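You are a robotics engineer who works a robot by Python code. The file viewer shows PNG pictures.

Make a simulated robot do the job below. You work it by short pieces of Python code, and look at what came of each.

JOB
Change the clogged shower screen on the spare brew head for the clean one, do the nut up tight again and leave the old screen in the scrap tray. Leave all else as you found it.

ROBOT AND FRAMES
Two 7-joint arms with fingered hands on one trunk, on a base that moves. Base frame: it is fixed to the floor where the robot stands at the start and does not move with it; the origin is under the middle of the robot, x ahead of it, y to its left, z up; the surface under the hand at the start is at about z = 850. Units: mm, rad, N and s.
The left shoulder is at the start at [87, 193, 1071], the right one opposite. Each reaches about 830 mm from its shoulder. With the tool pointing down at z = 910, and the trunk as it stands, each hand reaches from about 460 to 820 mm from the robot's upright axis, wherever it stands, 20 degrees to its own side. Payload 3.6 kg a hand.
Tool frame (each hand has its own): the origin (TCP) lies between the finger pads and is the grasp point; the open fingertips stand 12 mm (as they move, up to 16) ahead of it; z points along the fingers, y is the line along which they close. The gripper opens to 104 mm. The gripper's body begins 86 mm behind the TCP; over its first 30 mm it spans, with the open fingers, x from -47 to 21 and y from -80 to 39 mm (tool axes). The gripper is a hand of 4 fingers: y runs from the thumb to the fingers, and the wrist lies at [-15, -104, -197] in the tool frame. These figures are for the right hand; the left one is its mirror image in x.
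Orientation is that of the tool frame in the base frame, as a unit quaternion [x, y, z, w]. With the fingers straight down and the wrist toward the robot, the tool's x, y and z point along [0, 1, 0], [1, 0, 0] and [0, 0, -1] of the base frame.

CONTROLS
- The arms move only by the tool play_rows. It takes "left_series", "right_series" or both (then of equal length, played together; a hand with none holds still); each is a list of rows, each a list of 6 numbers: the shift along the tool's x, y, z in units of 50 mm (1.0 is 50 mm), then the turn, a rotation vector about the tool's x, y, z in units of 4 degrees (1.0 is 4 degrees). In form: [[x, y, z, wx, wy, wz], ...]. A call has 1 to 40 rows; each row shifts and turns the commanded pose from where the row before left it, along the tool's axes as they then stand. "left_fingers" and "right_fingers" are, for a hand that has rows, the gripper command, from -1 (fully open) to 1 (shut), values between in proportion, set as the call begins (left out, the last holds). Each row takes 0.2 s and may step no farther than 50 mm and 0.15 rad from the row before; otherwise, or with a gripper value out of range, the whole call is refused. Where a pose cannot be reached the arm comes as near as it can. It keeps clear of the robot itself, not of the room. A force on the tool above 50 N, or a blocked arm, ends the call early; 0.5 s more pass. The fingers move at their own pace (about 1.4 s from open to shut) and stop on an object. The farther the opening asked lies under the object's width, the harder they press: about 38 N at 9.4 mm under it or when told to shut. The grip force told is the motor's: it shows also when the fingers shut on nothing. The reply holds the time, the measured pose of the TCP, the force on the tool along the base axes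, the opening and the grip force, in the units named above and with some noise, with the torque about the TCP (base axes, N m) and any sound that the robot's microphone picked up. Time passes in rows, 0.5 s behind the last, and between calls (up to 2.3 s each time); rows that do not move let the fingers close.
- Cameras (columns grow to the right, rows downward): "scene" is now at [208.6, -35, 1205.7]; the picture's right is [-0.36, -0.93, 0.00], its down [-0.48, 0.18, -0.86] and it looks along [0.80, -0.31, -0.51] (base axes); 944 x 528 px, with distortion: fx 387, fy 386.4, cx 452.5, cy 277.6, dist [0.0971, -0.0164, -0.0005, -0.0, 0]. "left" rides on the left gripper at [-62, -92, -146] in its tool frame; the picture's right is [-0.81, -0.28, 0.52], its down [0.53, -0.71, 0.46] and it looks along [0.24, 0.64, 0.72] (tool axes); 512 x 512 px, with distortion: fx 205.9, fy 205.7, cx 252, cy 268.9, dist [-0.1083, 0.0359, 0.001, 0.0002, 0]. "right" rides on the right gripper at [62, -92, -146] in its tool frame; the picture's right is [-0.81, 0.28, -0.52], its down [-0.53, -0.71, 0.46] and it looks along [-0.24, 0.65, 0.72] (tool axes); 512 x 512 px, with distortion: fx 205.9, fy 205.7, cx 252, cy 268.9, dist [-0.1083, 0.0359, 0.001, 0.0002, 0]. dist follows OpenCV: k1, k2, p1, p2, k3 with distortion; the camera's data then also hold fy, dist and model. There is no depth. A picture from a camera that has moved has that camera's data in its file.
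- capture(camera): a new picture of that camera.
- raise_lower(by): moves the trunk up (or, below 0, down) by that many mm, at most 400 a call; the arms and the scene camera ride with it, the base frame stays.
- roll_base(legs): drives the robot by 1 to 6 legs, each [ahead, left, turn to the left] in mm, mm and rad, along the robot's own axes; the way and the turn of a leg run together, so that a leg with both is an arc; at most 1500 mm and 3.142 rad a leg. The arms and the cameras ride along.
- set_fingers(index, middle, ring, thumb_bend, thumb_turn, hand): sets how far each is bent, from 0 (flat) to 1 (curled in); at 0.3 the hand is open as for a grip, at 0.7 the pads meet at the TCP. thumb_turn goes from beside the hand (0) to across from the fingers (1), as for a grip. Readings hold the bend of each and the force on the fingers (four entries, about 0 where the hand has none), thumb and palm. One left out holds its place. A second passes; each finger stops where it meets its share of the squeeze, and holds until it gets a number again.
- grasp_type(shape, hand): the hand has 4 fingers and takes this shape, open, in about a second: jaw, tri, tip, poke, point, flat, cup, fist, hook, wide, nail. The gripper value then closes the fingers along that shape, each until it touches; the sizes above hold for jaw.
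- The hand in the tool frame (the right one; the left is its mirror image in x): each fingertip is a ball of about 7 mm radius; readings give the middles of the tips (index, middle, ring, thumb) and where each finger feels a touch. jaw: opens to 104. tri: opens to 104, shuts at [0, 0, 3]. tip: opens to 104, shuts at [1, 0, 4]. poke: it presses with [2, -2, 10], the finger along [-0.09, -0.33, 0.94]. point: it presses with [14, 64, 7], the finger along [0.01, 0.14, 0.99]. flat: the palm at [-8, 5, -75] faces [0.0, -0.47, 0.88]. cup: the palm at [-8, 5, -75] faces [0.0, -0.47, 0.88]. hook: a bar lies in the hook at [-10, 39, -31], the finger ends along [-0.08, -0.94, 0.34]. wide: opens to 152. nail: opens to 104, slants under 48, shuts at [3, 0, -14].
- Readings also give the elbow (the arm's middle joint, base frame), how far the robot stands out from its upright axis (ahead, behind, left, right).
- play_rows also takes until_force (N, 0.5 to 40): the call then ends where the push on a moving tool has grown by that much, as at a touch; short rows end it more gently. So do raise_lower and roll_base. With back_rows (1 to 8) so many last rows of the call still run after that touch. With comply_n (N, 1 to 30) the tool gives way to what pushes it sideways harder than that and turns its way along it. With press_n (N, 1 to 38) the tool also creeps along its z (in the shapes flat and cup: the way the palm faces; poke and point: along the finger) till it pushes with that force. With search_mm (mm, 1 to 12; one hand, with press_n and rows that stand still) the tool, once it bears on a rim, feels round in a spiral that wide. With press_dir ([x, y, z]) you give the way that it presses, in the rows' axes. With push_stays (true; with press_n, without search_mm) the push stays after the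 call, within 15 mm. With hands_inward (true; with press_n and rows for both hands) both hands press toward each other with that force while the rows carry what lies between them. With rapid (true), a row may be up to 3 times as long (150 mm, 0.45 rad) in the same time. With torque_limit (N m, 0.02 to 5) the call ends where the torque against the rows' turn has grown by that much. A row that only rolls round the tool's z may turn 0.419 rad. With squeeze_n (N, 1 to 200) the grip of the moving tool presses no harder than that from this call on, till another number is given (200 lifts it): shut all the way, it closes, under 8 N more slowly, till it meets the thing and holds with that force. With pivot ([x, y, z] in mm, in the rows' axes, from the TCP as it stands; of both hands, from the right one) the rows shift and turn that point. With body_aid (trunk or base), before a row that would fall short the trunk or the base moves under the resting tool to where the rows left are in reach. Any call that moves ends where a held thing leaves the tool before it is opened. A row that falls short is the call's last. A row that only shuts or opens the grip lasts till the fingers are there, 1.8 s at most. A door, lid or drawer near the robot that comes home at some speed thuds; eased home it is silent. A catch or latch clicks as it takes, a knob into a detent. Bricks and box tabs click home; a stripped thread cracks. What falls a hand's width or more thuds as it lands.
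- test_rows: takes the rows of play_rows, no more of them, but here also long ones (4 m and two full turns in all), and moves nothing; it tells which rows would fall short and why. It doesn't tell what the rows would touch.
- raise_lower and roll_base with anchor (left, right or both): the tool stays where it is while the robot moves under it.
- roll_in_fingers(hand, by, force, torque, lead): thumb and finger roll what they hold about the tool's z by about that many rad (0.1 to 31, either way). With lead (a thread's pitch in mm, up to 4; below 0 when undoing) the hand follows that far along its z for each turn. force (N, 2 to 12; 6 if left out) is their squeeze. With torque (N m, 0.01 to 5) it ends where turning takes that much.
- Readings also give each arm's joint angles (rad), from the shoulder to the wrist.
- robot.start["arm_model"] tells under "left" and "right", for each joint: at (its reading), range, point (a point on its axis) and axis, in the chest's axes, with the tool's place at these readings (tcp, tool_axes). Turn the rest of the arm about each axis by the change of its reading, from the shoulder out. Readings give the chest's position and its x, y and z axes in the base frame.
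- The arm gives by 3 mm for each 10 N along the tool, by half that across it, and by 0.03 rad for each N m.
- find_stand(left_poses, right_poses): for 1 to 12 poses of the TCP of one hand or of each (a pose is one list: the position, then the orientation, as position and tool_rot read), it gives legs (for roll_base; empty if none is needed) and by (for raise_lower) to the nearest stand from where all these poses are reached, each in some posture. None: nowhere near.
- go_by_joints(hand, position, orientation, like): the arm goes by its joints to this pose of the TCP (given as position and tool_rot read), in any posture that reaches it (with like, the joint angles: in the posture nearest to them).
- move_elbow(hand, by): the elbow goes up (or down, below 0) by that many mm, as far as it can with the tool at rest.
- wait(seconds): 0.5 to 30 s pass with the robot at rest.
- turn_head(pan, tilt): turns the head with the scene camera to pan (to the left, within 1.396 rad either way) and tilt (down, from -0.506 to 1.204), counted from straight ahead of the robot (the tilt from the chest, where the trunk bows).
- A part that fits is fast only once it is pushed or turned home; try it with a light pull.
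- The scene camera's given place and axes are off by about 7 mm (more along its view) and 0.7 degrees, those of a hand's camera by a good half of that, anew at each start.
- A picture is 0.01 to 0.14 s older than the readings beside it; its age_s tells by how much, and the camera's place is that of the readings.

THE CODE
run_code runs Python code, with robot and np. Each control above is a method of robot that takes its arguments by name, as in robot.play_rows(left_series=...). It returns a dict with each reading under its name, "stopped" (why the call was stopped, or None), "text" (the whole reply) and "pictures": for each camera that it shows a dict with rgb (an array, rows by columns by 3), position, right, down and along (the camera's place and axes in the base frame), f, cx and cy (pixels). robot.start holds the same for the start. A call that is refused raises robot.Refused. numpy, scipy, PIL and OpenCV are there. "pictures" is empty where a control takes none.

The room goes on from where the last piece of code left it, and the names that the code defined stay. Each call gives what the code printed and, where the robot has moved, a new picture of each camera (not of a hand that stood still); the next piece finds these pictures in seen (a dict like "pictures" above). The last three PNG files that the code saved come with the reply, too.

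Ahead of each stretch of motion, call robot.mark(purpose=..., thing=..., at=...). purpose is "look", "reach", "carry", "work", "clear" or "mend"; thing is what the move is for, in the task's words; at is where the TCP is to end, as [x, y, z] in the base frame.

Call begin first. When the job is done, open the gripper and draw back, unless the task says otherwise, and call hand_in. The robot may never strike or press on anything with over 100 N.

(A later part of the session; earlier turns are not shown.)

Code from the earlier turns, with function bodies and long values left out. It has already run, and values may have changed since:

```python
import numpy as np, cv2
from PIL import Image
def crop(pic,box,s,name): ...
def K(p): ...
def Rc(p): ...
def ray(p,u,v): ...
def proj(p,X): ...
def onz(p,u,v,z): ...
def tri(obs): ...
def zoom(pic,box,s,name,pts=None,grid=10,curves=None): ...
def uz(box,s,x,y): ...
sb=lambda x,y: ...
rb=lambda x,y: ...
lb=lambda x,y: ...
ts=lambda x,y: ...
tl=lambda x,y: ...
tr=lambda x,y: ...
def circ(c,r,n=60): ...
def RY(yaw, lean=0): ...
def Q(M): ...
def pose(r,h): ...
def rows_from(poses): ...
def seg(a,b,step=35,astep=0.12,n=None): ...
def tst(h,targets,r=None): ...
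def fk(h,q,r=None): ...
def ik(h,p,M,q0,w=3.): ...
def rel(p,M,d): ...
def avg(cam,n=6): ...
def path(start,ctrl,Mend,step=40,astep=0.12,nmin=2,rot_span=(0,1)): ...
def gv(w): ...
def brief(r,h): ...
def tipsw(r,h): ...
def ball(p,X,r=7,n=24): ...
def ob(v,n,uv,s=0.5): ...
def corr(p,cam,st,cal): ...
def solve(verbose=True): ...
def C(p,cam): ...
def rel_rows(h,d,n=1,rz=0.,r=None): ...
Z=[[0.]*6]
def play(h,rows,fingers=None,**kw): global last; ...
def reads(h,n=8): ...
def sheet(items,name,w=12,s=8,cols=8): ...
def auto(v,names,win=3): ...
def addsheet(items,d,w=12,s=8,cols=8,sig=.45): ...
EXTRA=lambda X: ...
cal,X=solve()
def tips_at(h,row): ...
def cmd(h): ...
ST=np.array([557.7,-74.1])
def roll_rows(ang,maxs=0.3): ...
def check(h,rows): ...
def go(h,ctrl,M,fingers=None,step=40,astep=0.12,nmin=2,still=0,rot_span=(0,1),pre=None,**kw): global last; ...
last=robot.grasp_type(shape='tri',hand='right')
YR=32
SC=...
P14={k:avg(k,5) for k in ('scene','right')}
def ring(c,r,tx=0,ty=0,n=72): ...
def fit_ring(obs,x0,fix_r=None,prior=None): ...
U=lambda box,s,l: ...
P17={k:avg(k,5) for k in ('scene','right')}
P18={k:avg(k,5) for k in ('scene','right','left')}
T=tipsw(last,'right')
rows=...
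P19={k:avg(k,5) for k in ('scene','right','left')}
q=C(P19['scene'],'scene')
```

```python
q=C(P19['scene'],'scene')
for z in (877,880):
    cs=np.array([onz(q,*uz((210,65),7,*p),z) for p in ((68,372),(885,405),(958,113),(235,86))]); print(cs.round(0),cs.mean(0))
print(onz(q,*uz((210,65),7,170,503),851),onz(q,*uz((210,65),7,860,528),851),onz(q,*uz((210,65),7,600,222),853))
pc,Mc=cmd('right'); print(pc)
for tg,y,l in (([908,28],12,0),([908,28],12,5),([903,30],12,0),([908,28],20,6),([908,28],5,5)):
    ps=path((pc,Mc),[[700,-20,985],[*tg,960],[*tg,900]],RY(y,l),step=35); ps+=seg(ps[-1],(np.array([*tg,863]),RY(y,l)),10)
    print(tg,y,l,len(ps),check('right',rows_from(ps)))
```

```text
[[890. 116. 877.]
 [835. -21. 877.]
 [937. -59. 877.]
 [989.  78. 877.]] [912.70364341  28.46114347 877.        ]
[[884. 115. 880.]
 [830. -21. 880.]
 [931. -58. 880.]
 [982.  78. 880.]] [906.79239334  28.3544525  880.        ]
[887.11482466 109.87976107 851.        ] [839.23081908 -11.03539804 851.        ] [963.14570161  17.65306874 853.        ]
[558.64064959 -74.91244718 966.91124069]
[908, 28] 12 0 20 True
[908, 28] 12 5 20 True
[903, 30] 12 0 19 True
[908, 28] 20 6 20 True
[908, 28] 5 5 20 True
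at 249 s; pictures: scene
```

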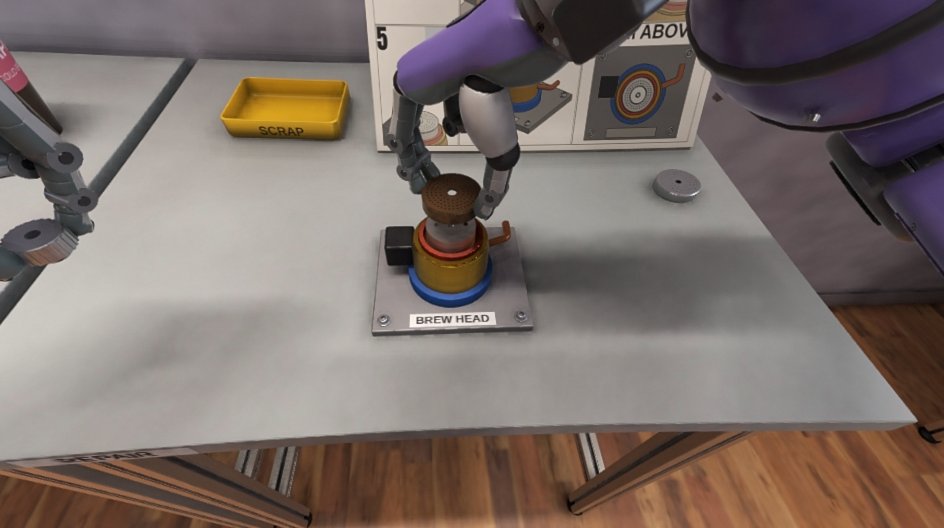

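```python
robot.mark(purpose='carry',thing='clogged shower screen',at=[910,34,867])
go('right',[[690,-10,990],[910,34,965],[910,34,903]],RY(12,3),step=36)
P20={k:avg(k,4) for k in ('scene','right')}; r20=last
T=tipsw(last,'right'); print(T.round(1))
cs=np.array([[887,115.5,878.5],[832.5,-21,878.5],[934,-58.5,878.5],[985.5,78,878.5]])
q=C(P20['scene'],'scene'); zoom(q,(210,30,365,150),6,'a.png',pts=proj(q,cs))
q=C(P20['right'],'right'); zoom(q,(130,200,360,430),4,'b.png',pts=proj(q,cs))
```

```text
14 rows from [558.6 -74.9 966.9]
right t 252.1 stop None pos [910.3  35.6 901.9] yaw 11.9 z [ 0.047  0.011 -0.999] F [-0.5, 0.7, -0.8] T [0.02, -0.01, -0.01] w 40.8 gf 9.8
   tips [[8.9, 27.6, 4.3], [-8.8, 26.1, 4.8], [-24.7, -5.6, -64.6], [-0.3, -29.5, 2.9]] ff [5.3, 4.7, 0.1, 0.1, 9.9, 0.0] q [2.089, -0.054, -1.065, 0.468, -2.251, 1.051, -2.854]
    ["right joints allow a turn about the tool's z of: [0.349, 0.0]"]
[[935.7  50.  898.9]
 [937.8  32.4 898.4]
 [906.8   9.6 966.1]
 [881.7  29.3 897.6]]
at 252 s; pictures: scene, right, a.png, b.png
```

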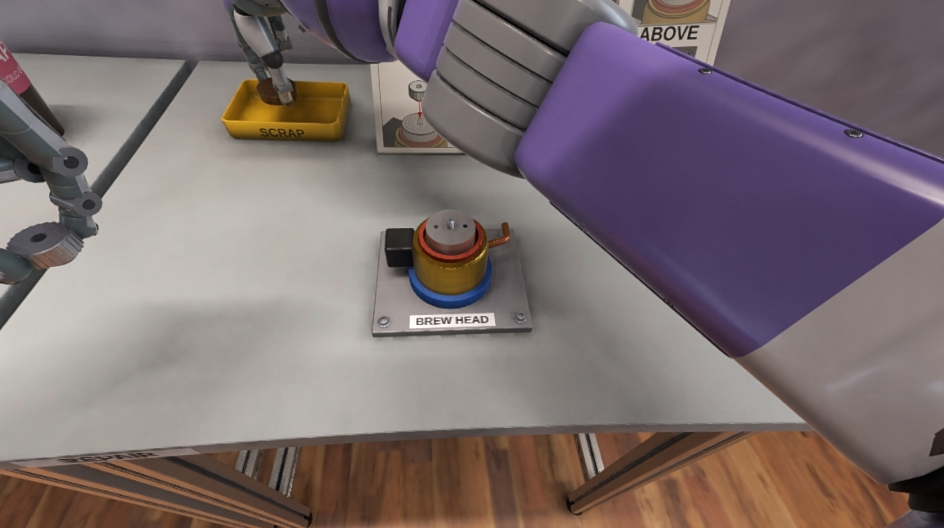

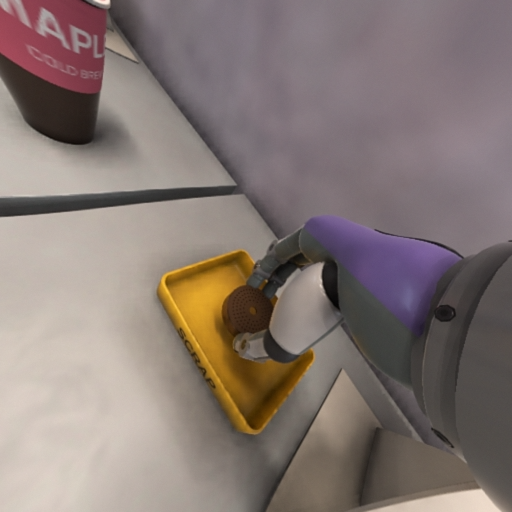

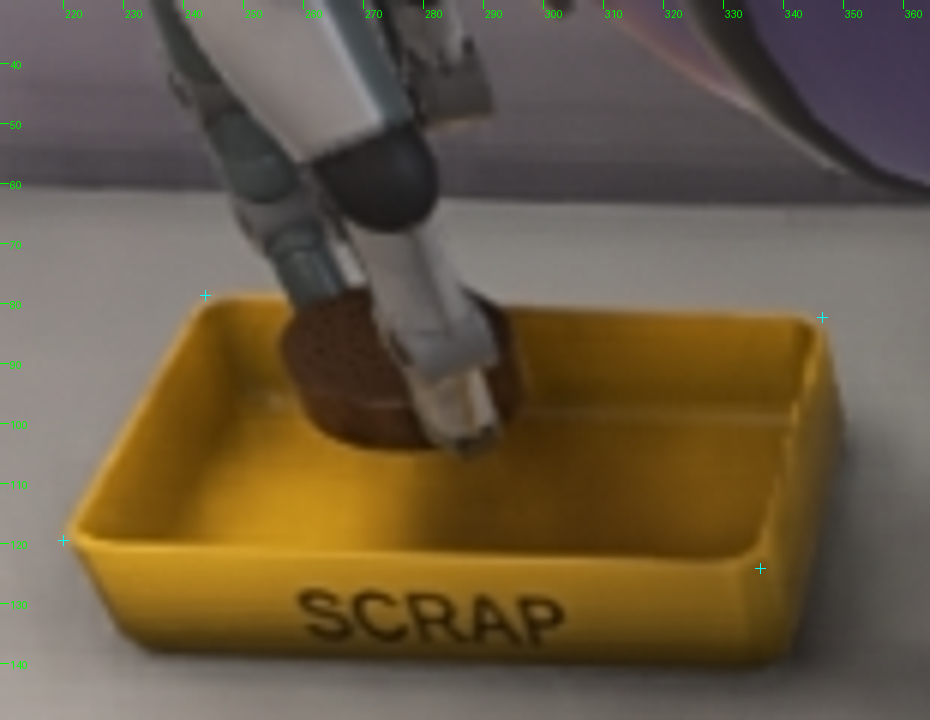

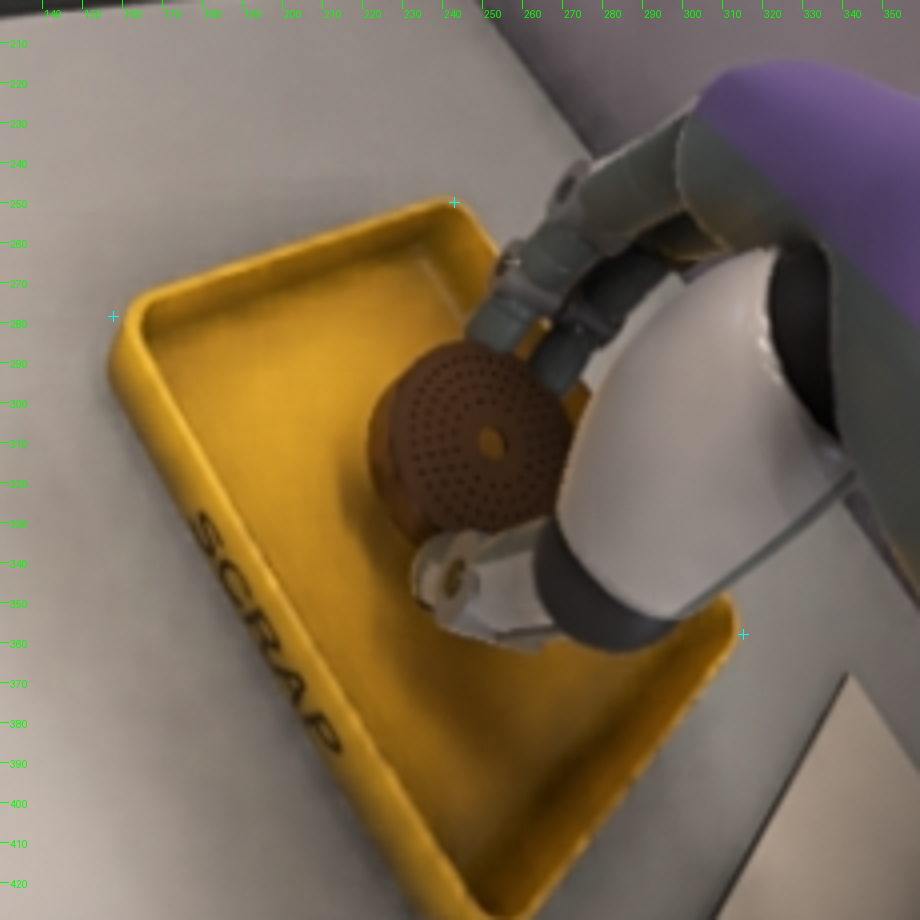

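```python
rows=rel_rows('right',[1,-1,-8],1)
for d in (8,7,5,4,3,2,2,2): rows+=rel_rows('right',[0,0,-d],1)
if check('right',rows): play('right',rows,until_force=3)
print(last.get('right_touch'))
```

```text
right t 254.7 stop stopped in row 9 (right hand): the force on the tool changed by as much as was asked; the commanded pose now lies on the row's line, as far along as the tool got pos [909.5  34.2 869. ] yaw 11.9 z [ 0.05   0.011 -0.999] F [1.0, -0.7, 1.2] T [-0.01, 0.03, 0.0] w 41.0 gf 9.6
   tips [[8.9, 27.6, 4.3], [-8.7, 27.2, 5.2], [-24.7, -5.6, -64.6], [-0.3, -29.5, 2.9]] ff [5.7, 5.2, 0.0, 0.0, 10.5, 0.0] q [2.065, -0.023, -1.19, 0.501, -2.171, 0.991, -2.808]
    ["right joints allow a turn about the tool's z of: [0.349, 0.0]", "stopped in row 9 (right hand): the force on the tool changed by as much as was asked; the commanded pose now lies on the row's line, as far along as the tool got"]
[[8.3, 22.7, 4.5], [-6.0, 22.1, 4.3], None, [-0.3, -25.1, 2.8]]
at 255 s; pictures: scene, right
```

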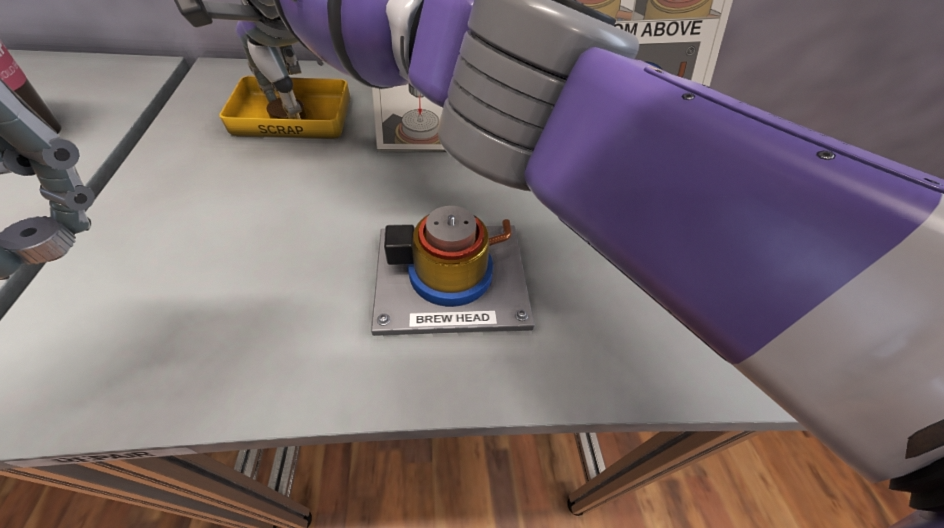

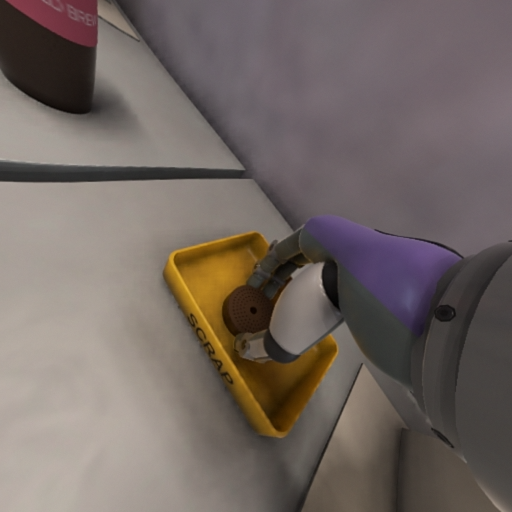

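```python
robot.mark(purpose='clear',thing='clogged shower screen (left in the scrap tray)',at=[905,35,925])
rows=Z*2
for d in (6,12,18,20): rows+=rel_rows('right',[-d*0.06,0,d],1)
play('right',rows,fingers=gv(53))
P21={k:avg(k,3) for k in ('scene','right')}
CL=X['clean'].copy(); print(CL)
st=cmd('right')
ps=path(st,[[830,50,985],[640,10,1030],[560,-230,1000],[CL[0],CL[1],960],[CL[0],CL[1],892]],RY(-10),step=40)
n_=np.array([0.934,-0.356])
for p,M in ps:
    f=p+M@[0,60,-30]; print(p.round(0),'card gap',round(760+0.57*(f[2]-857)-f[:2]@n_),'head dist',round(np.linalg.norm(p[:2]-ST)))
print(check('right',rows_from(ps)))
zoom(P21['right'],(130,200,360,430),4,'b.png')
```

```text
right t 257.1 stop None pos [908.1  32.1 922.4] yaw 11.9 z [ 0.048  0.012 -0.999] F [0.2, 0.7, 0.1] T [0.02, -0.01, 0.0] w 52.8 gf 0.1
   tips [[7.9, 33.8, 3.9], [-8.8, 32.5, 4.4], [-25.7, -7.8, -55.8], [1.0, -33.6, 3.1]] ff [0.0, 0.0, 0.0, 0.1, 0.0, 0.0] q [2.154, -0.016, -1.176, 0.518, -2.136, 1.08, -2.817]
    ["right joints allow a turn about the tool's z of: [0.349, 0.0]"]
[ 585.89332907 -380.54645716  863.6185597 ]
[908.  33. 923.] card gap -69 head dist 367
[895.  35. 933.] card gap -51 head dist 355
[878.  36. 943.] card gap -29 head dist 338
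[856.  34. 954.] card gap -4 head dist 317
[831.  29. 964.] card gap 23 head dist 292
[803.  20. 974.] card gap 51 head dist 263
[774.   6. 982.] card gap 77 head dist 231
[745. -12. 989.] card gap 100 head dist 197
[717. -36. 993.] card gap 120 head dist 164
[691. -63. 996.] card gap 136 head dist 133
[667. -93. 997.] card gap 147 head dist 111
[ 646. -126.  995.] card gap 153 head dist 102
[ 628. -160.  992.] card gap 155 head dist 111
[ 614. -195.  987.] card gap 153 head dist 133
[ 602. -229.  981.] card gap 147 head dist 161
[ 594. -262.  973.] card gap 138 head dist 192
[ 589. -294.  963.] card gap 126 head dist 222
[ 585. -322.  952.] card gap 112 head dist 249
[ 584. -346.  939.] card gap 97 head dist 274
[ 585. -365.  924.] card gap 81 head dist 293
[ 585. -377.  908.] card gap 66 head dist 304
[ 586. -381.  892.] card gap 55 head dist 308
True
at 257 s; pictures: scene, right, b.png
```

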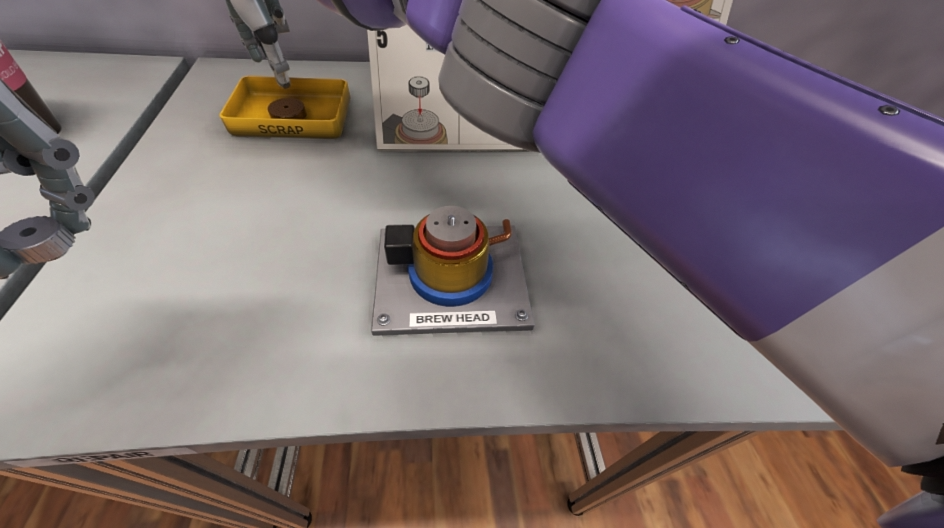

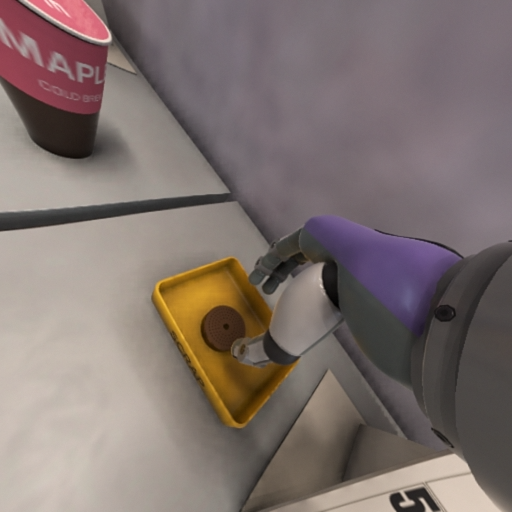

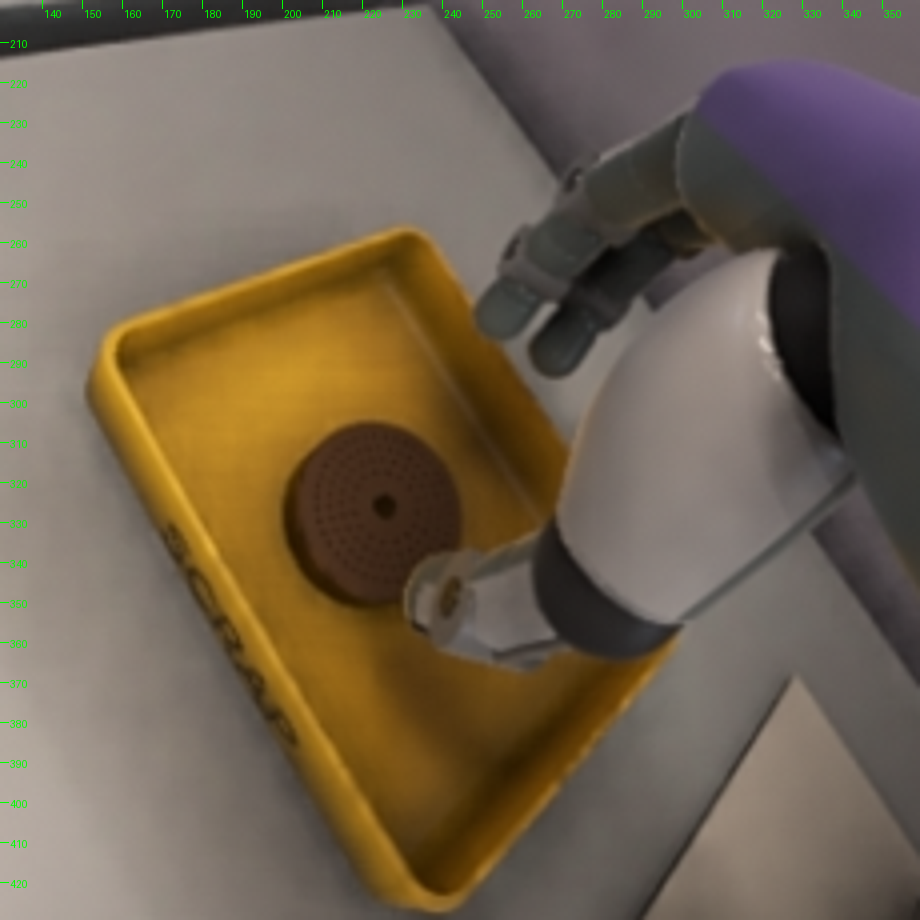

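```python
robot.mark(purpose='reach',thing='clean shower screen',at=[CL[0],CL[1],866])
play('right',rows_from(ps),fingers=gv(62))
P22={k:avg(k,5) for k in ('scene','right')}; r22=last
T=tipsw(last,'right'); print(T.round(1))
q=C(P22['scene'],'scene'); zoom(q,(630,120,750,225),8,'a.png',curves=[ball(q,T[i],6.5) for i in (0,1,3)]+[proj(q,circ(CL,23.7))])
q=C(P22['right'],'right'); zoom(q,(190,250,300,370),8,'b.png',curves=[ball(q,T[i],6.5) for i in (0,1,3)]+[proj(q,circ(CL,23.7))])
q=C(P22['scene'],'scene'); zoom(q,(405,190,505,290),10,'c.png')
```

```text
right t 261.8 stop None pos [ 586.2 -381.2  891.8] yaw -10.0 z [-0.003  0.003 -1.   ] F [-0.3, 0.1, 0.1] T [-0.03, -0.04, 0.0] w 61.5 gf 0.1
   tips [[8.0, 38.5, 4.9], [-9.2, 37.5, 3.4], [-25.7, -7.8, -55.8], [0.1, -39.4, 3.2]] ff [0.1, 0.1, 0.1, 0.0, 0.0, 0.1] q [1.693, 1.752, -1.077, 2.124, -1.876, 1.014, -2.461]
    ["right joints allow a turn about the tool's z of: [1.222, -0.349]"]
[[ 625.5 -380.   886.8]
 [ 621.5 -396.7  888.3]
 [ 574.2 -405.3  947.6]
 [ 547.4 -374.3  888.7]]
at 262 s; pictures: scene, right, a.png, b.png, c.png
```

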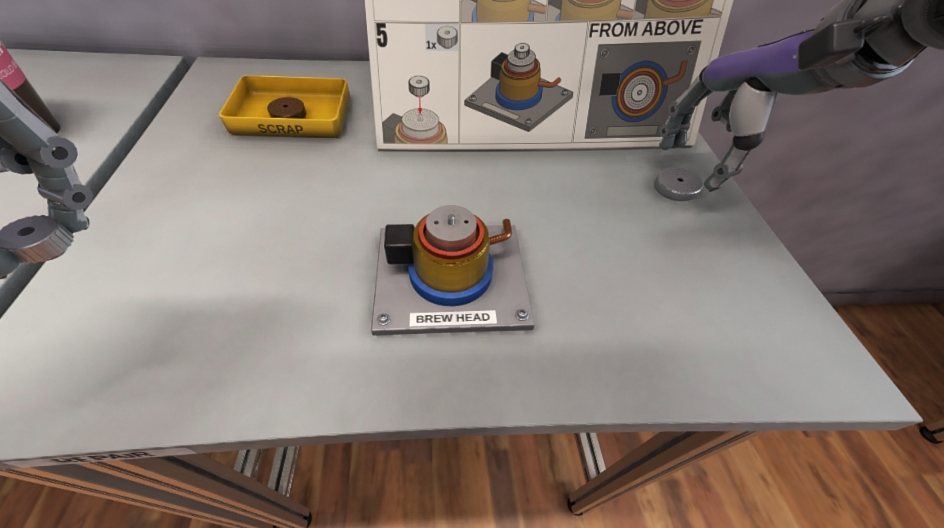

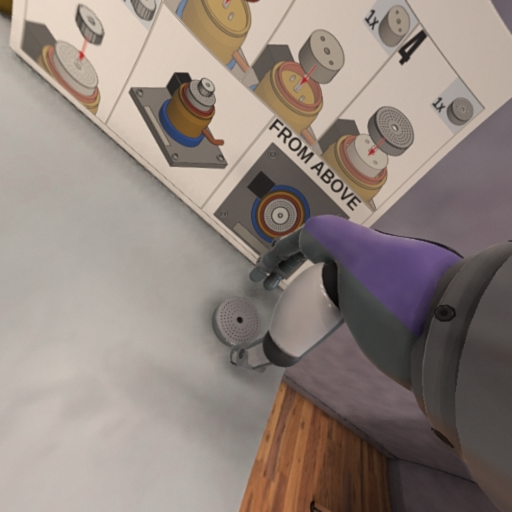

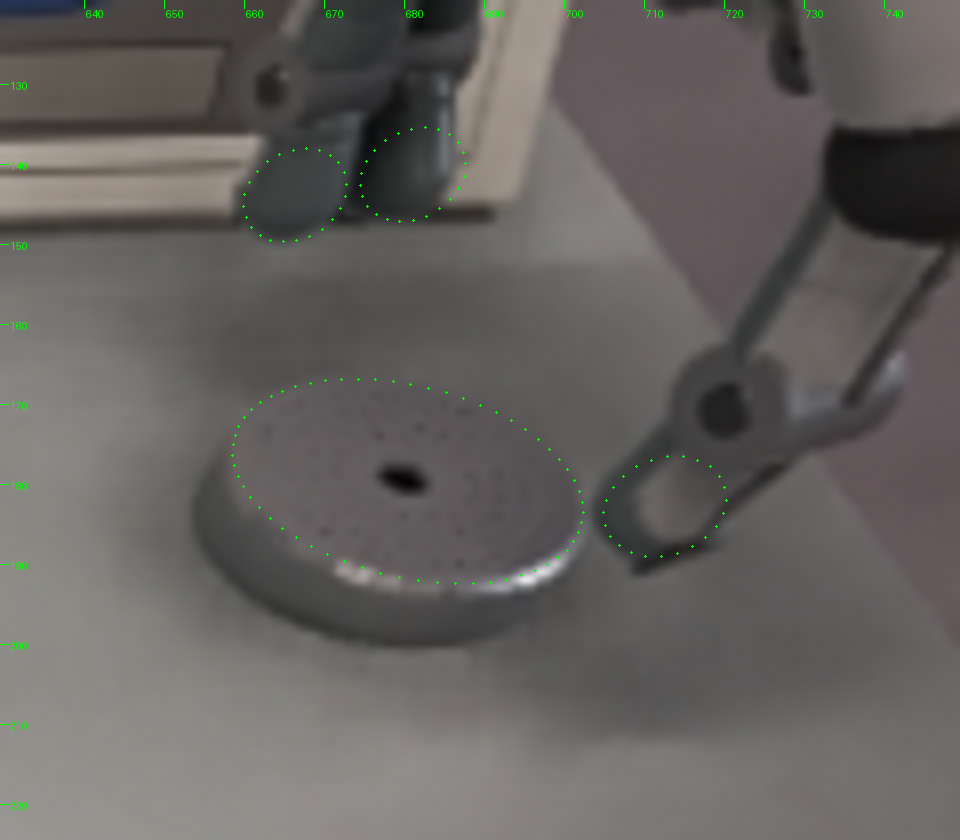

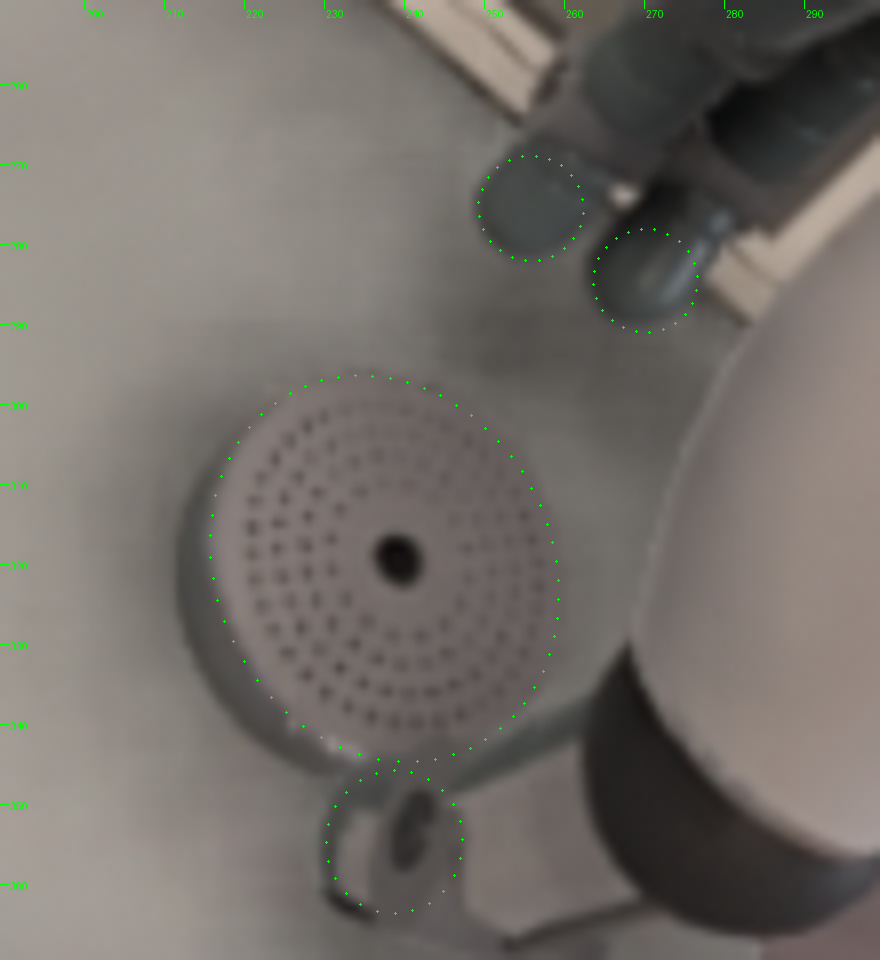

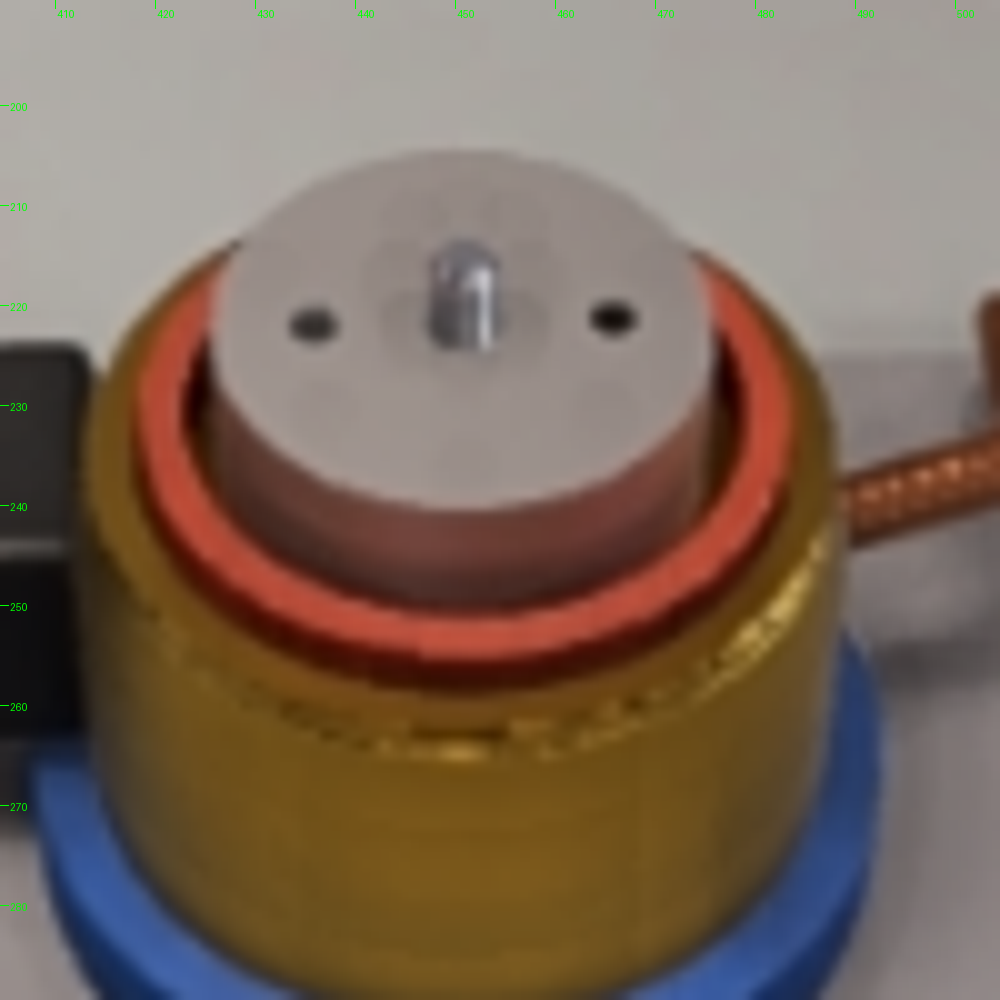

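```python
go('right',[[587.0,-380.7,865.8]],RY(-10),fingers=gv(57),step=9,until_force=6)
pr=avg('right',4); q=C(pr,'right')
print('hole px now',proj(q,CL),' first grip', proj(C(P14['right'],'right'),[*ST,930]),' second', proj(C(P18['right'],'right'),[*ST,930]))
a=zoom(pr,(215,265,290,355),8,'a.png',pts=proj(q,CL));b=zoom(P14['right'],(215,265,290,355),8,'a.png');c_=zoom(P19['right'],(215,265,290,355),8,'a.png')
Image.fromarray(np.hstack([np.array(x) for x in (a,b,c_)])).save('a.png')
```

```text
4 rows from [ 585.7 -380.4  891.9]
right t 263.3 stop None pos [ 586.3 -381.5  865.2] yaw -10.0 z [ 0.     0.003 -1.   ] F [0.2, 0.6, -0.3] T [0.01, 0.0, 0.0] w 56.6 gf 0.1
   tips [[8.2, 35.4, 3.5], [-9.5, 35.1, 4.0], [-25.7, -7.8, -55.8], [-0.3, -36.5, 2.9]] ff [0.0, 0.0, 0.0, 0.0, 0.0, 0.0] q [1.649, 1.747, -1.124, 2.124, -1.941, 0.942, -2.421]
    ["right joints allow a turn about the tool's z of: [5.76, -0.349]"]
hole px now [[252.33092982 312.77665813]]  first grip [[254.60052521 308.9061426 ]]  second [[251.74688609 310.61304084]]
at 263 s; pictures: scene, right, a.png
```

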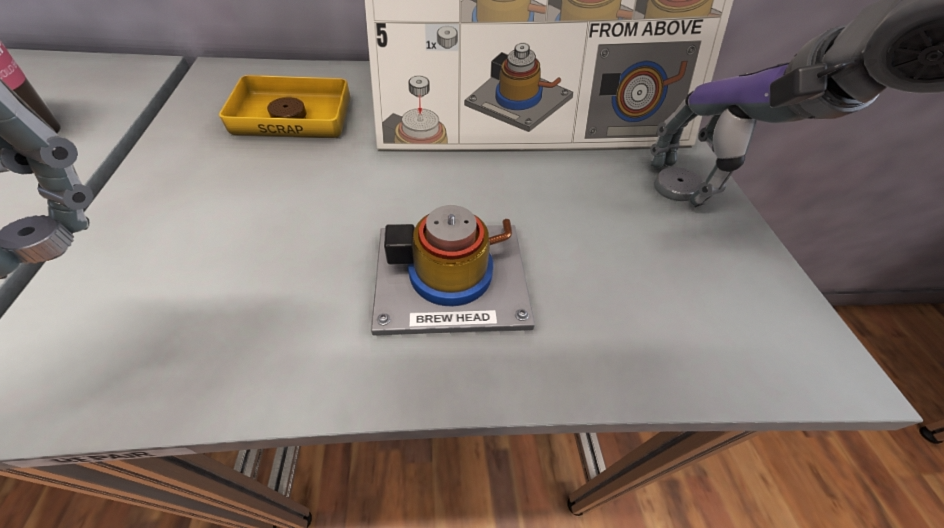

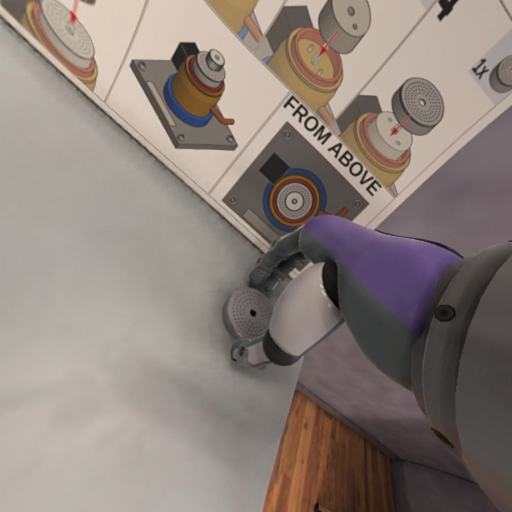

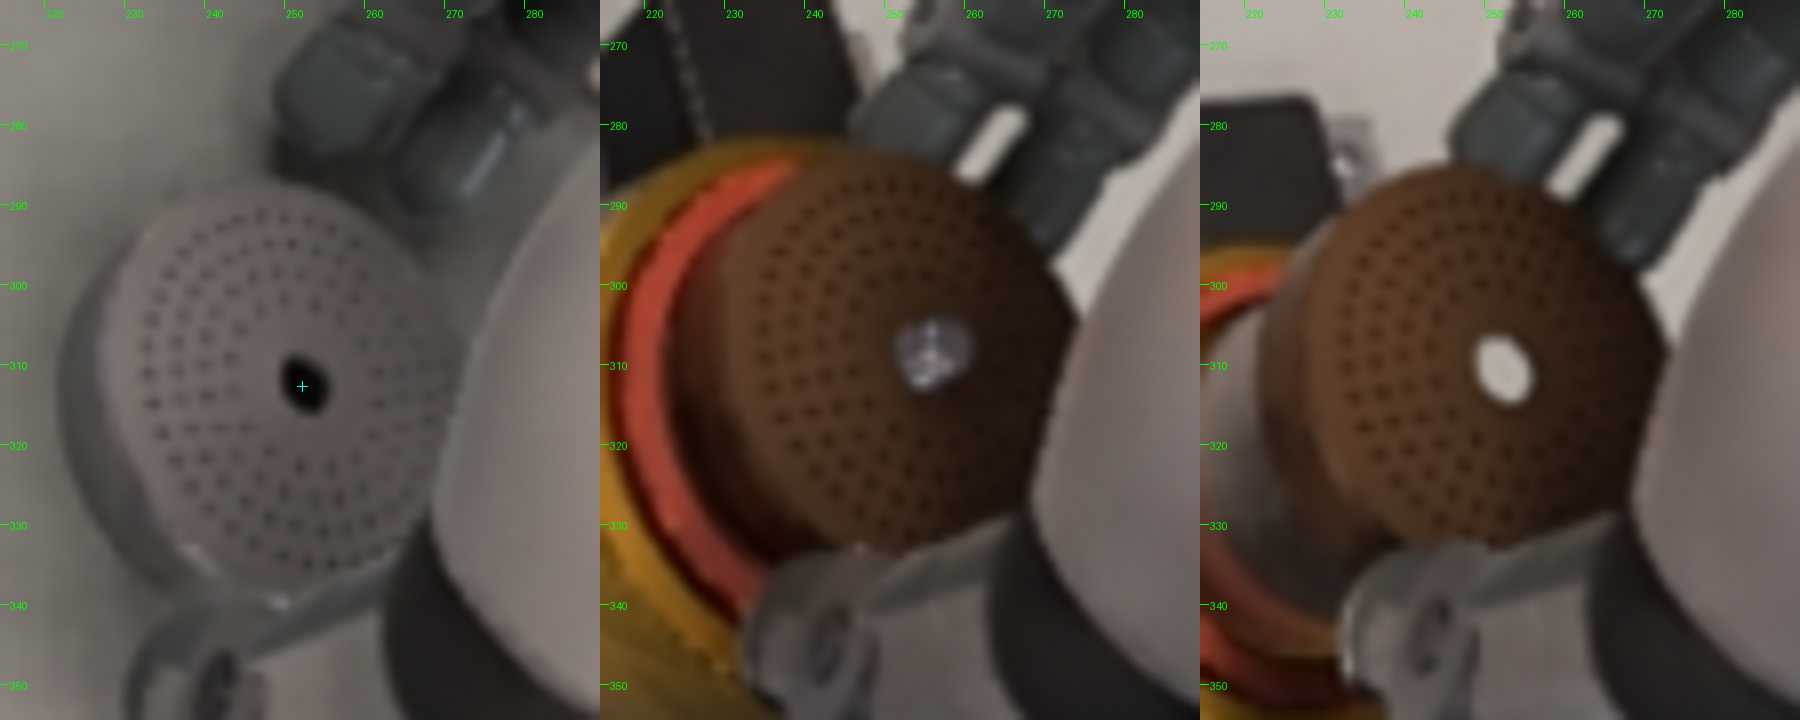

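```python
play('right',rel_rows('right',[-0.5,0.5,0.8],1)+Z*5,fingers=1,squeeze_n=10); print(last.get('right_touch'))
if 38<last['right_width']<46 and last['right_grasp_force']>7:
    robot.mark(purpose='carry',thing='clean shower screen',at=[558.6,-74.2,933])
    p0=pose(last,'right')[0]
    go('right',[p0+[-5,5,100],[565,-200,1000],[558.6,-74.2,1000],[558.6,-74.2,958]],RY(YR),step=32,pre=[(p0+[0,0,5],1),(p0+[0,0,15],1)],rot_span=(0.15,1))
    print(last.get('right_touch'))
    P23={k:avg(k,6) for k in ('scene','right','left')}; r23=last
    qs,qr,ql=[C(P23[k],k) for k in ('scene','right','left')]
    zoom(qs,(395,150,515,280),8,'a.png'); zoom(qr,(180,260,300,380),8,'b.png'); zoom(ql,(285,135,365,235),10,'c.png')
```

```text
right t 265.0 stop None pos [ 586.9 -380.9  868.8] yaw -10.0 z [ 0.002  0.001 -1.   ] F [0.1, -1.3, 5.7] T [-0.01, 0.03, 0.01] w 38.7 gf 5.1
   tips [[8.3, 25.1, 3.8], [-8.7, 26.4, 4.2], [-24.8, -5.6, -61.4], [0.0, -27.0, 3.0]] ff [2.8, 3.8, 0.0, 0.1, 6.0, 0.0] q [1.653, 1.747, -1.119, 2.124, -1.936, 0.948, -2.424]
    ["right joints allow a turn about the tool's z of: [5.76, -0.349]"]
[[6.7, 21.9, 7.7], [-5.9, 23.4, 7.6], None, [-0.1, -24.1, 6.9]]
at 265 s; pictures: scene, right
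```

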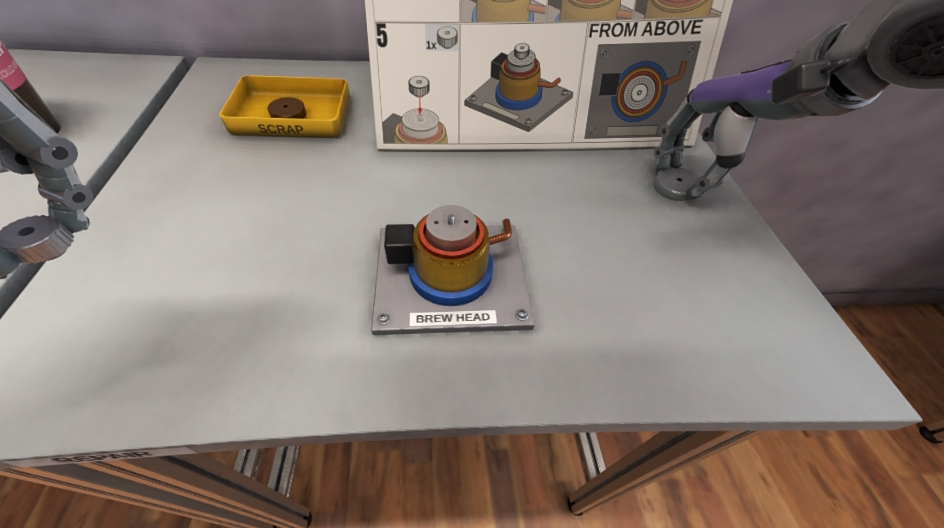

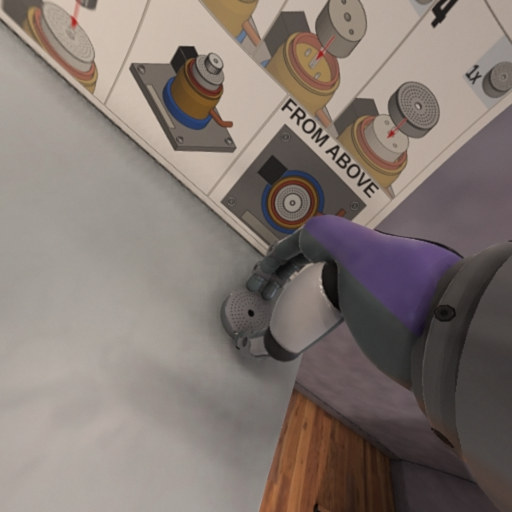

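```python
robot.mark(purpose='mend',thing='clean shower screen (grip was too high)',at=[586.5,-380.4,863.6])
play('right',Z+Z+rel_rows('right',[0,0,-3.1],1),fingers=gv(54))
play('right',Z*5,fingers=1,squeeze_n=10); print(last.get('right_touch'))
pr=avg('right',4)
a=zoom(pr,(215,265,290,355),8,'a.png');b=zoom(P14['right'],(215,265,290,355),8,'a.png');c_=zoom(P19['right'],(215,265,290,355),8,'a.png')
Image.fromarray(np.hstack([np.array(x) for x in (a,b,c_)])).save('a.png')
```

```text
right t 267.6 stop None pos [ 586.2 -380.4  863.7] yaw -10.0 z [ 0.     0.003 -1.   ] F [-0.2, 0.5, 0.4] T [0.0, -0.01, -0.01] w 54.1 gf 0.1
   tips [[8.0, 33.6, 3.8], [-9.5, 34.4, 4.1], [-25.4, -7.7, -55.7], [-1.0, -35.0, 3.2]] ff [0.1, 0.0, 0.1, 0.1, 0.0, 0.1] q [1.642, 1.747, -1.126, 2.122, -1.948, 0.934, -2.416]
    ["right joints allow a turn about the tool's z of: [5.76, -0.349]"]
right t 269.7 stop None pos [ 586.1 -380.3  863.4] yaw -10.0 z [ 0.     0.003 -1.   ] F [-0.4, 0.1, -0.7] T [0.0, 0.02, -0.01] w 41.8 gf 9.4
   tips [[9.5, 26.7, 3.3], [-8.6, 26.8, 4.1], [-25.2, -5.2, -65.1], [0.5, -30.5, 2.8]] ff [5.3, 5.2, 0.1, 0.0, 10.2, 0.1] q [1.642, 1.747, -1.126, 2.122, -1.948, 0.934, -2.416]
    ["right joints allow a turn about the tool's z of: [5.76, -0.349]"]
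[[6.9, 23.0, 4.7], [-7.6, 21.7, 4.3], None, [0.0, -25.0, 2.7]]
at 270 s; pictures: scene, right, a.png
```

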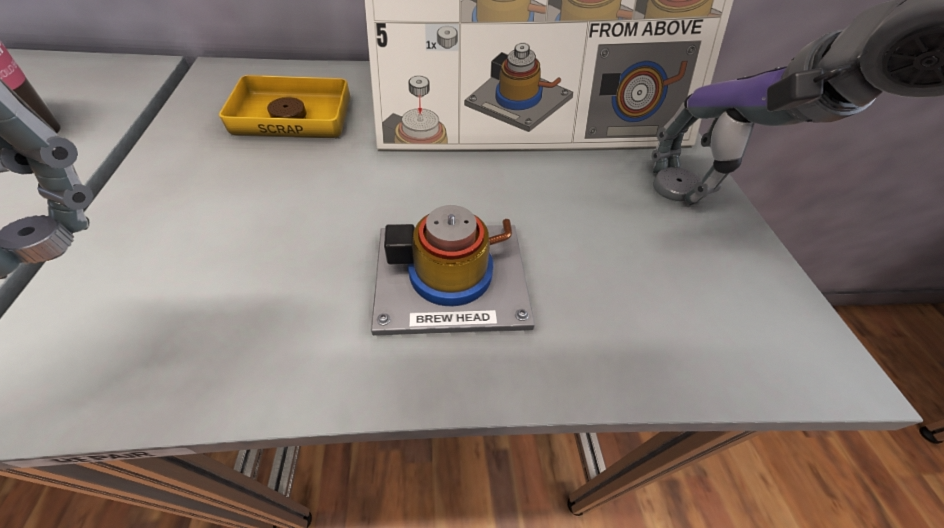

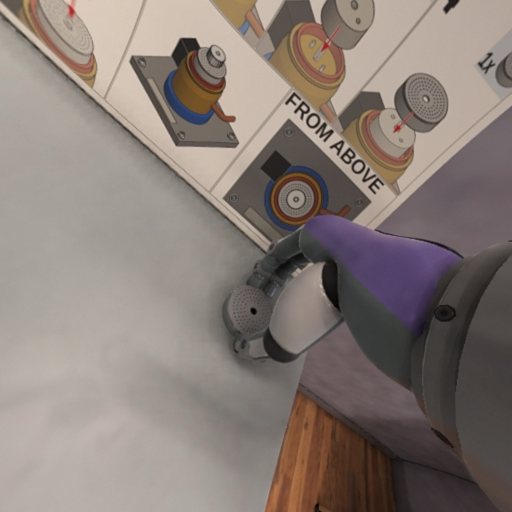

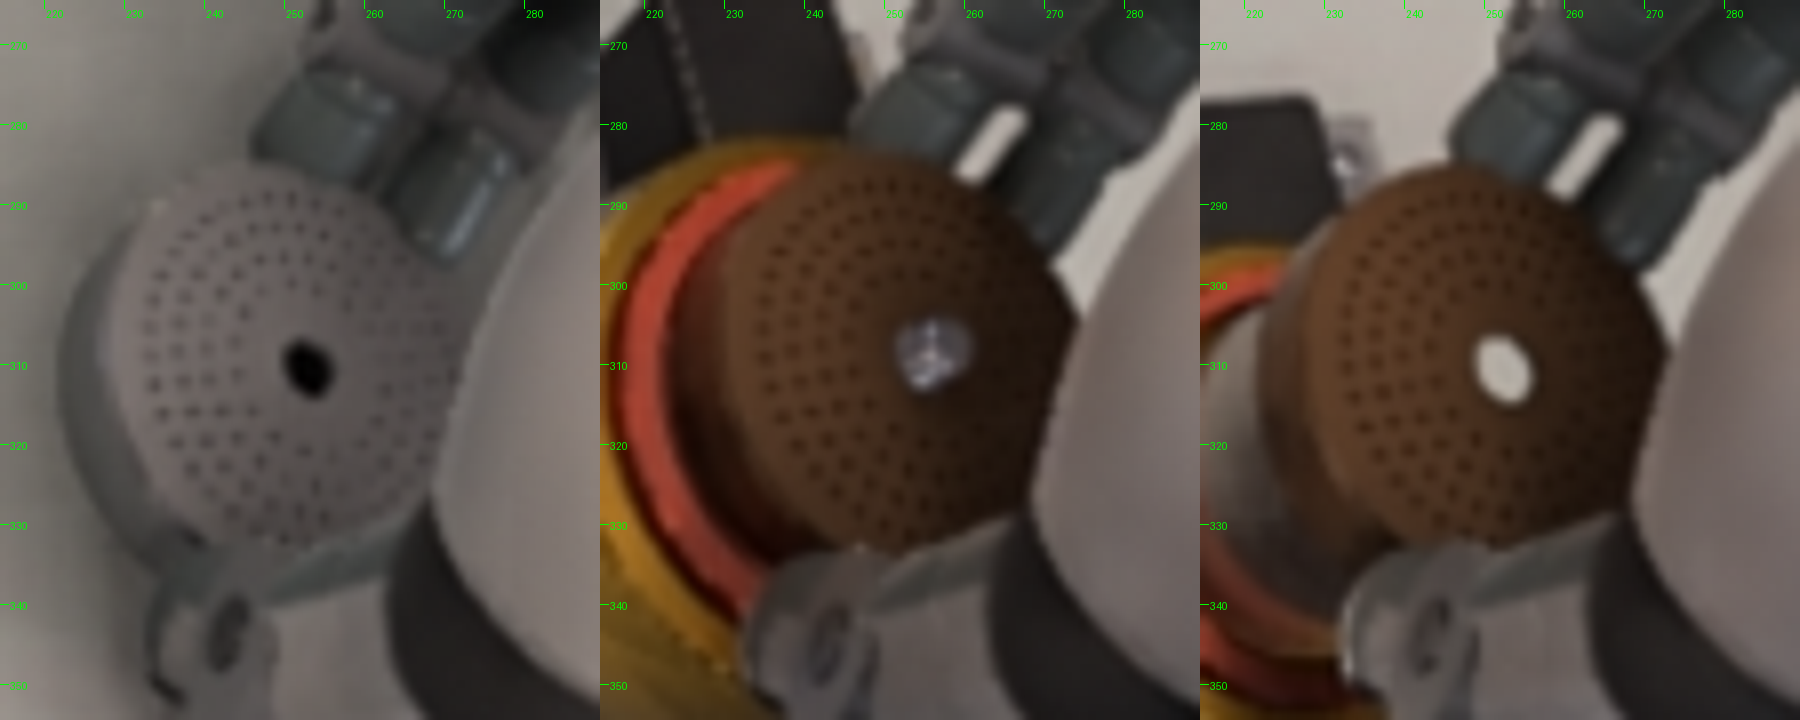

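```python
robot.mark(purpose='carry',thing='clean shower screen',at=[558.8,-74.0,932.5])
p0=pose(last,'right')[0]
go('right',[p0+[-5,5,110],[565,-200,1000],[558.8,-74.0,1005],[558.8,-74.0,953]],RY(YR),step=32,pre=[(p0+[0,0,5],1),(p0+[0,0,15],1)],rot_span=(0.15,1))
print(last.get('right_touch'))
P23={k:avg(k,6) for k in ('scene','right','left')}; r23=last
qs,qr,ql=[C(P23[k],k) for k in ('scene','right','left')]
zoom(qs,(395,150,515,280),8,'a.png'); zoom(qr,(180,260,300,380),8,'b.png'); zoom(ql,(285,135,365,235),10,'c.png')
```

```text
17 rows from [ 586.7 -380.6  863.4]
right t 273.5 stop None pos [557.3 -72.8 952.2] yaw 32.0 z [-0.001  0.007 -1.   ] F [0.1, -0.1, -0.9] T [-0.04, -0.02, -0.04] w 41.7 gf 10.0
   tips [[9.5, 26.7, 3.3], [-8.6, 26.8, 4.1], [-24.9, -4.3, -65.8], [0.5, -30.5, 2.8]] ff [5.4, 5.1, 0.0, 0.0, 10.1, 0.0] q [1.913, 1.0, -0.911, 2.426, -1.801, 1.511, -2.354]
    ["right joints allow a turn about the tool's z of: [5.585, -0.349]"]
[[6.8, 23.1, 4.3], [-6.6, 22.2, 3.7], None, [0.1, -25.4, 3.3]]
at 274 s; pictures: scene, right, a.png, b.png, c.png
```

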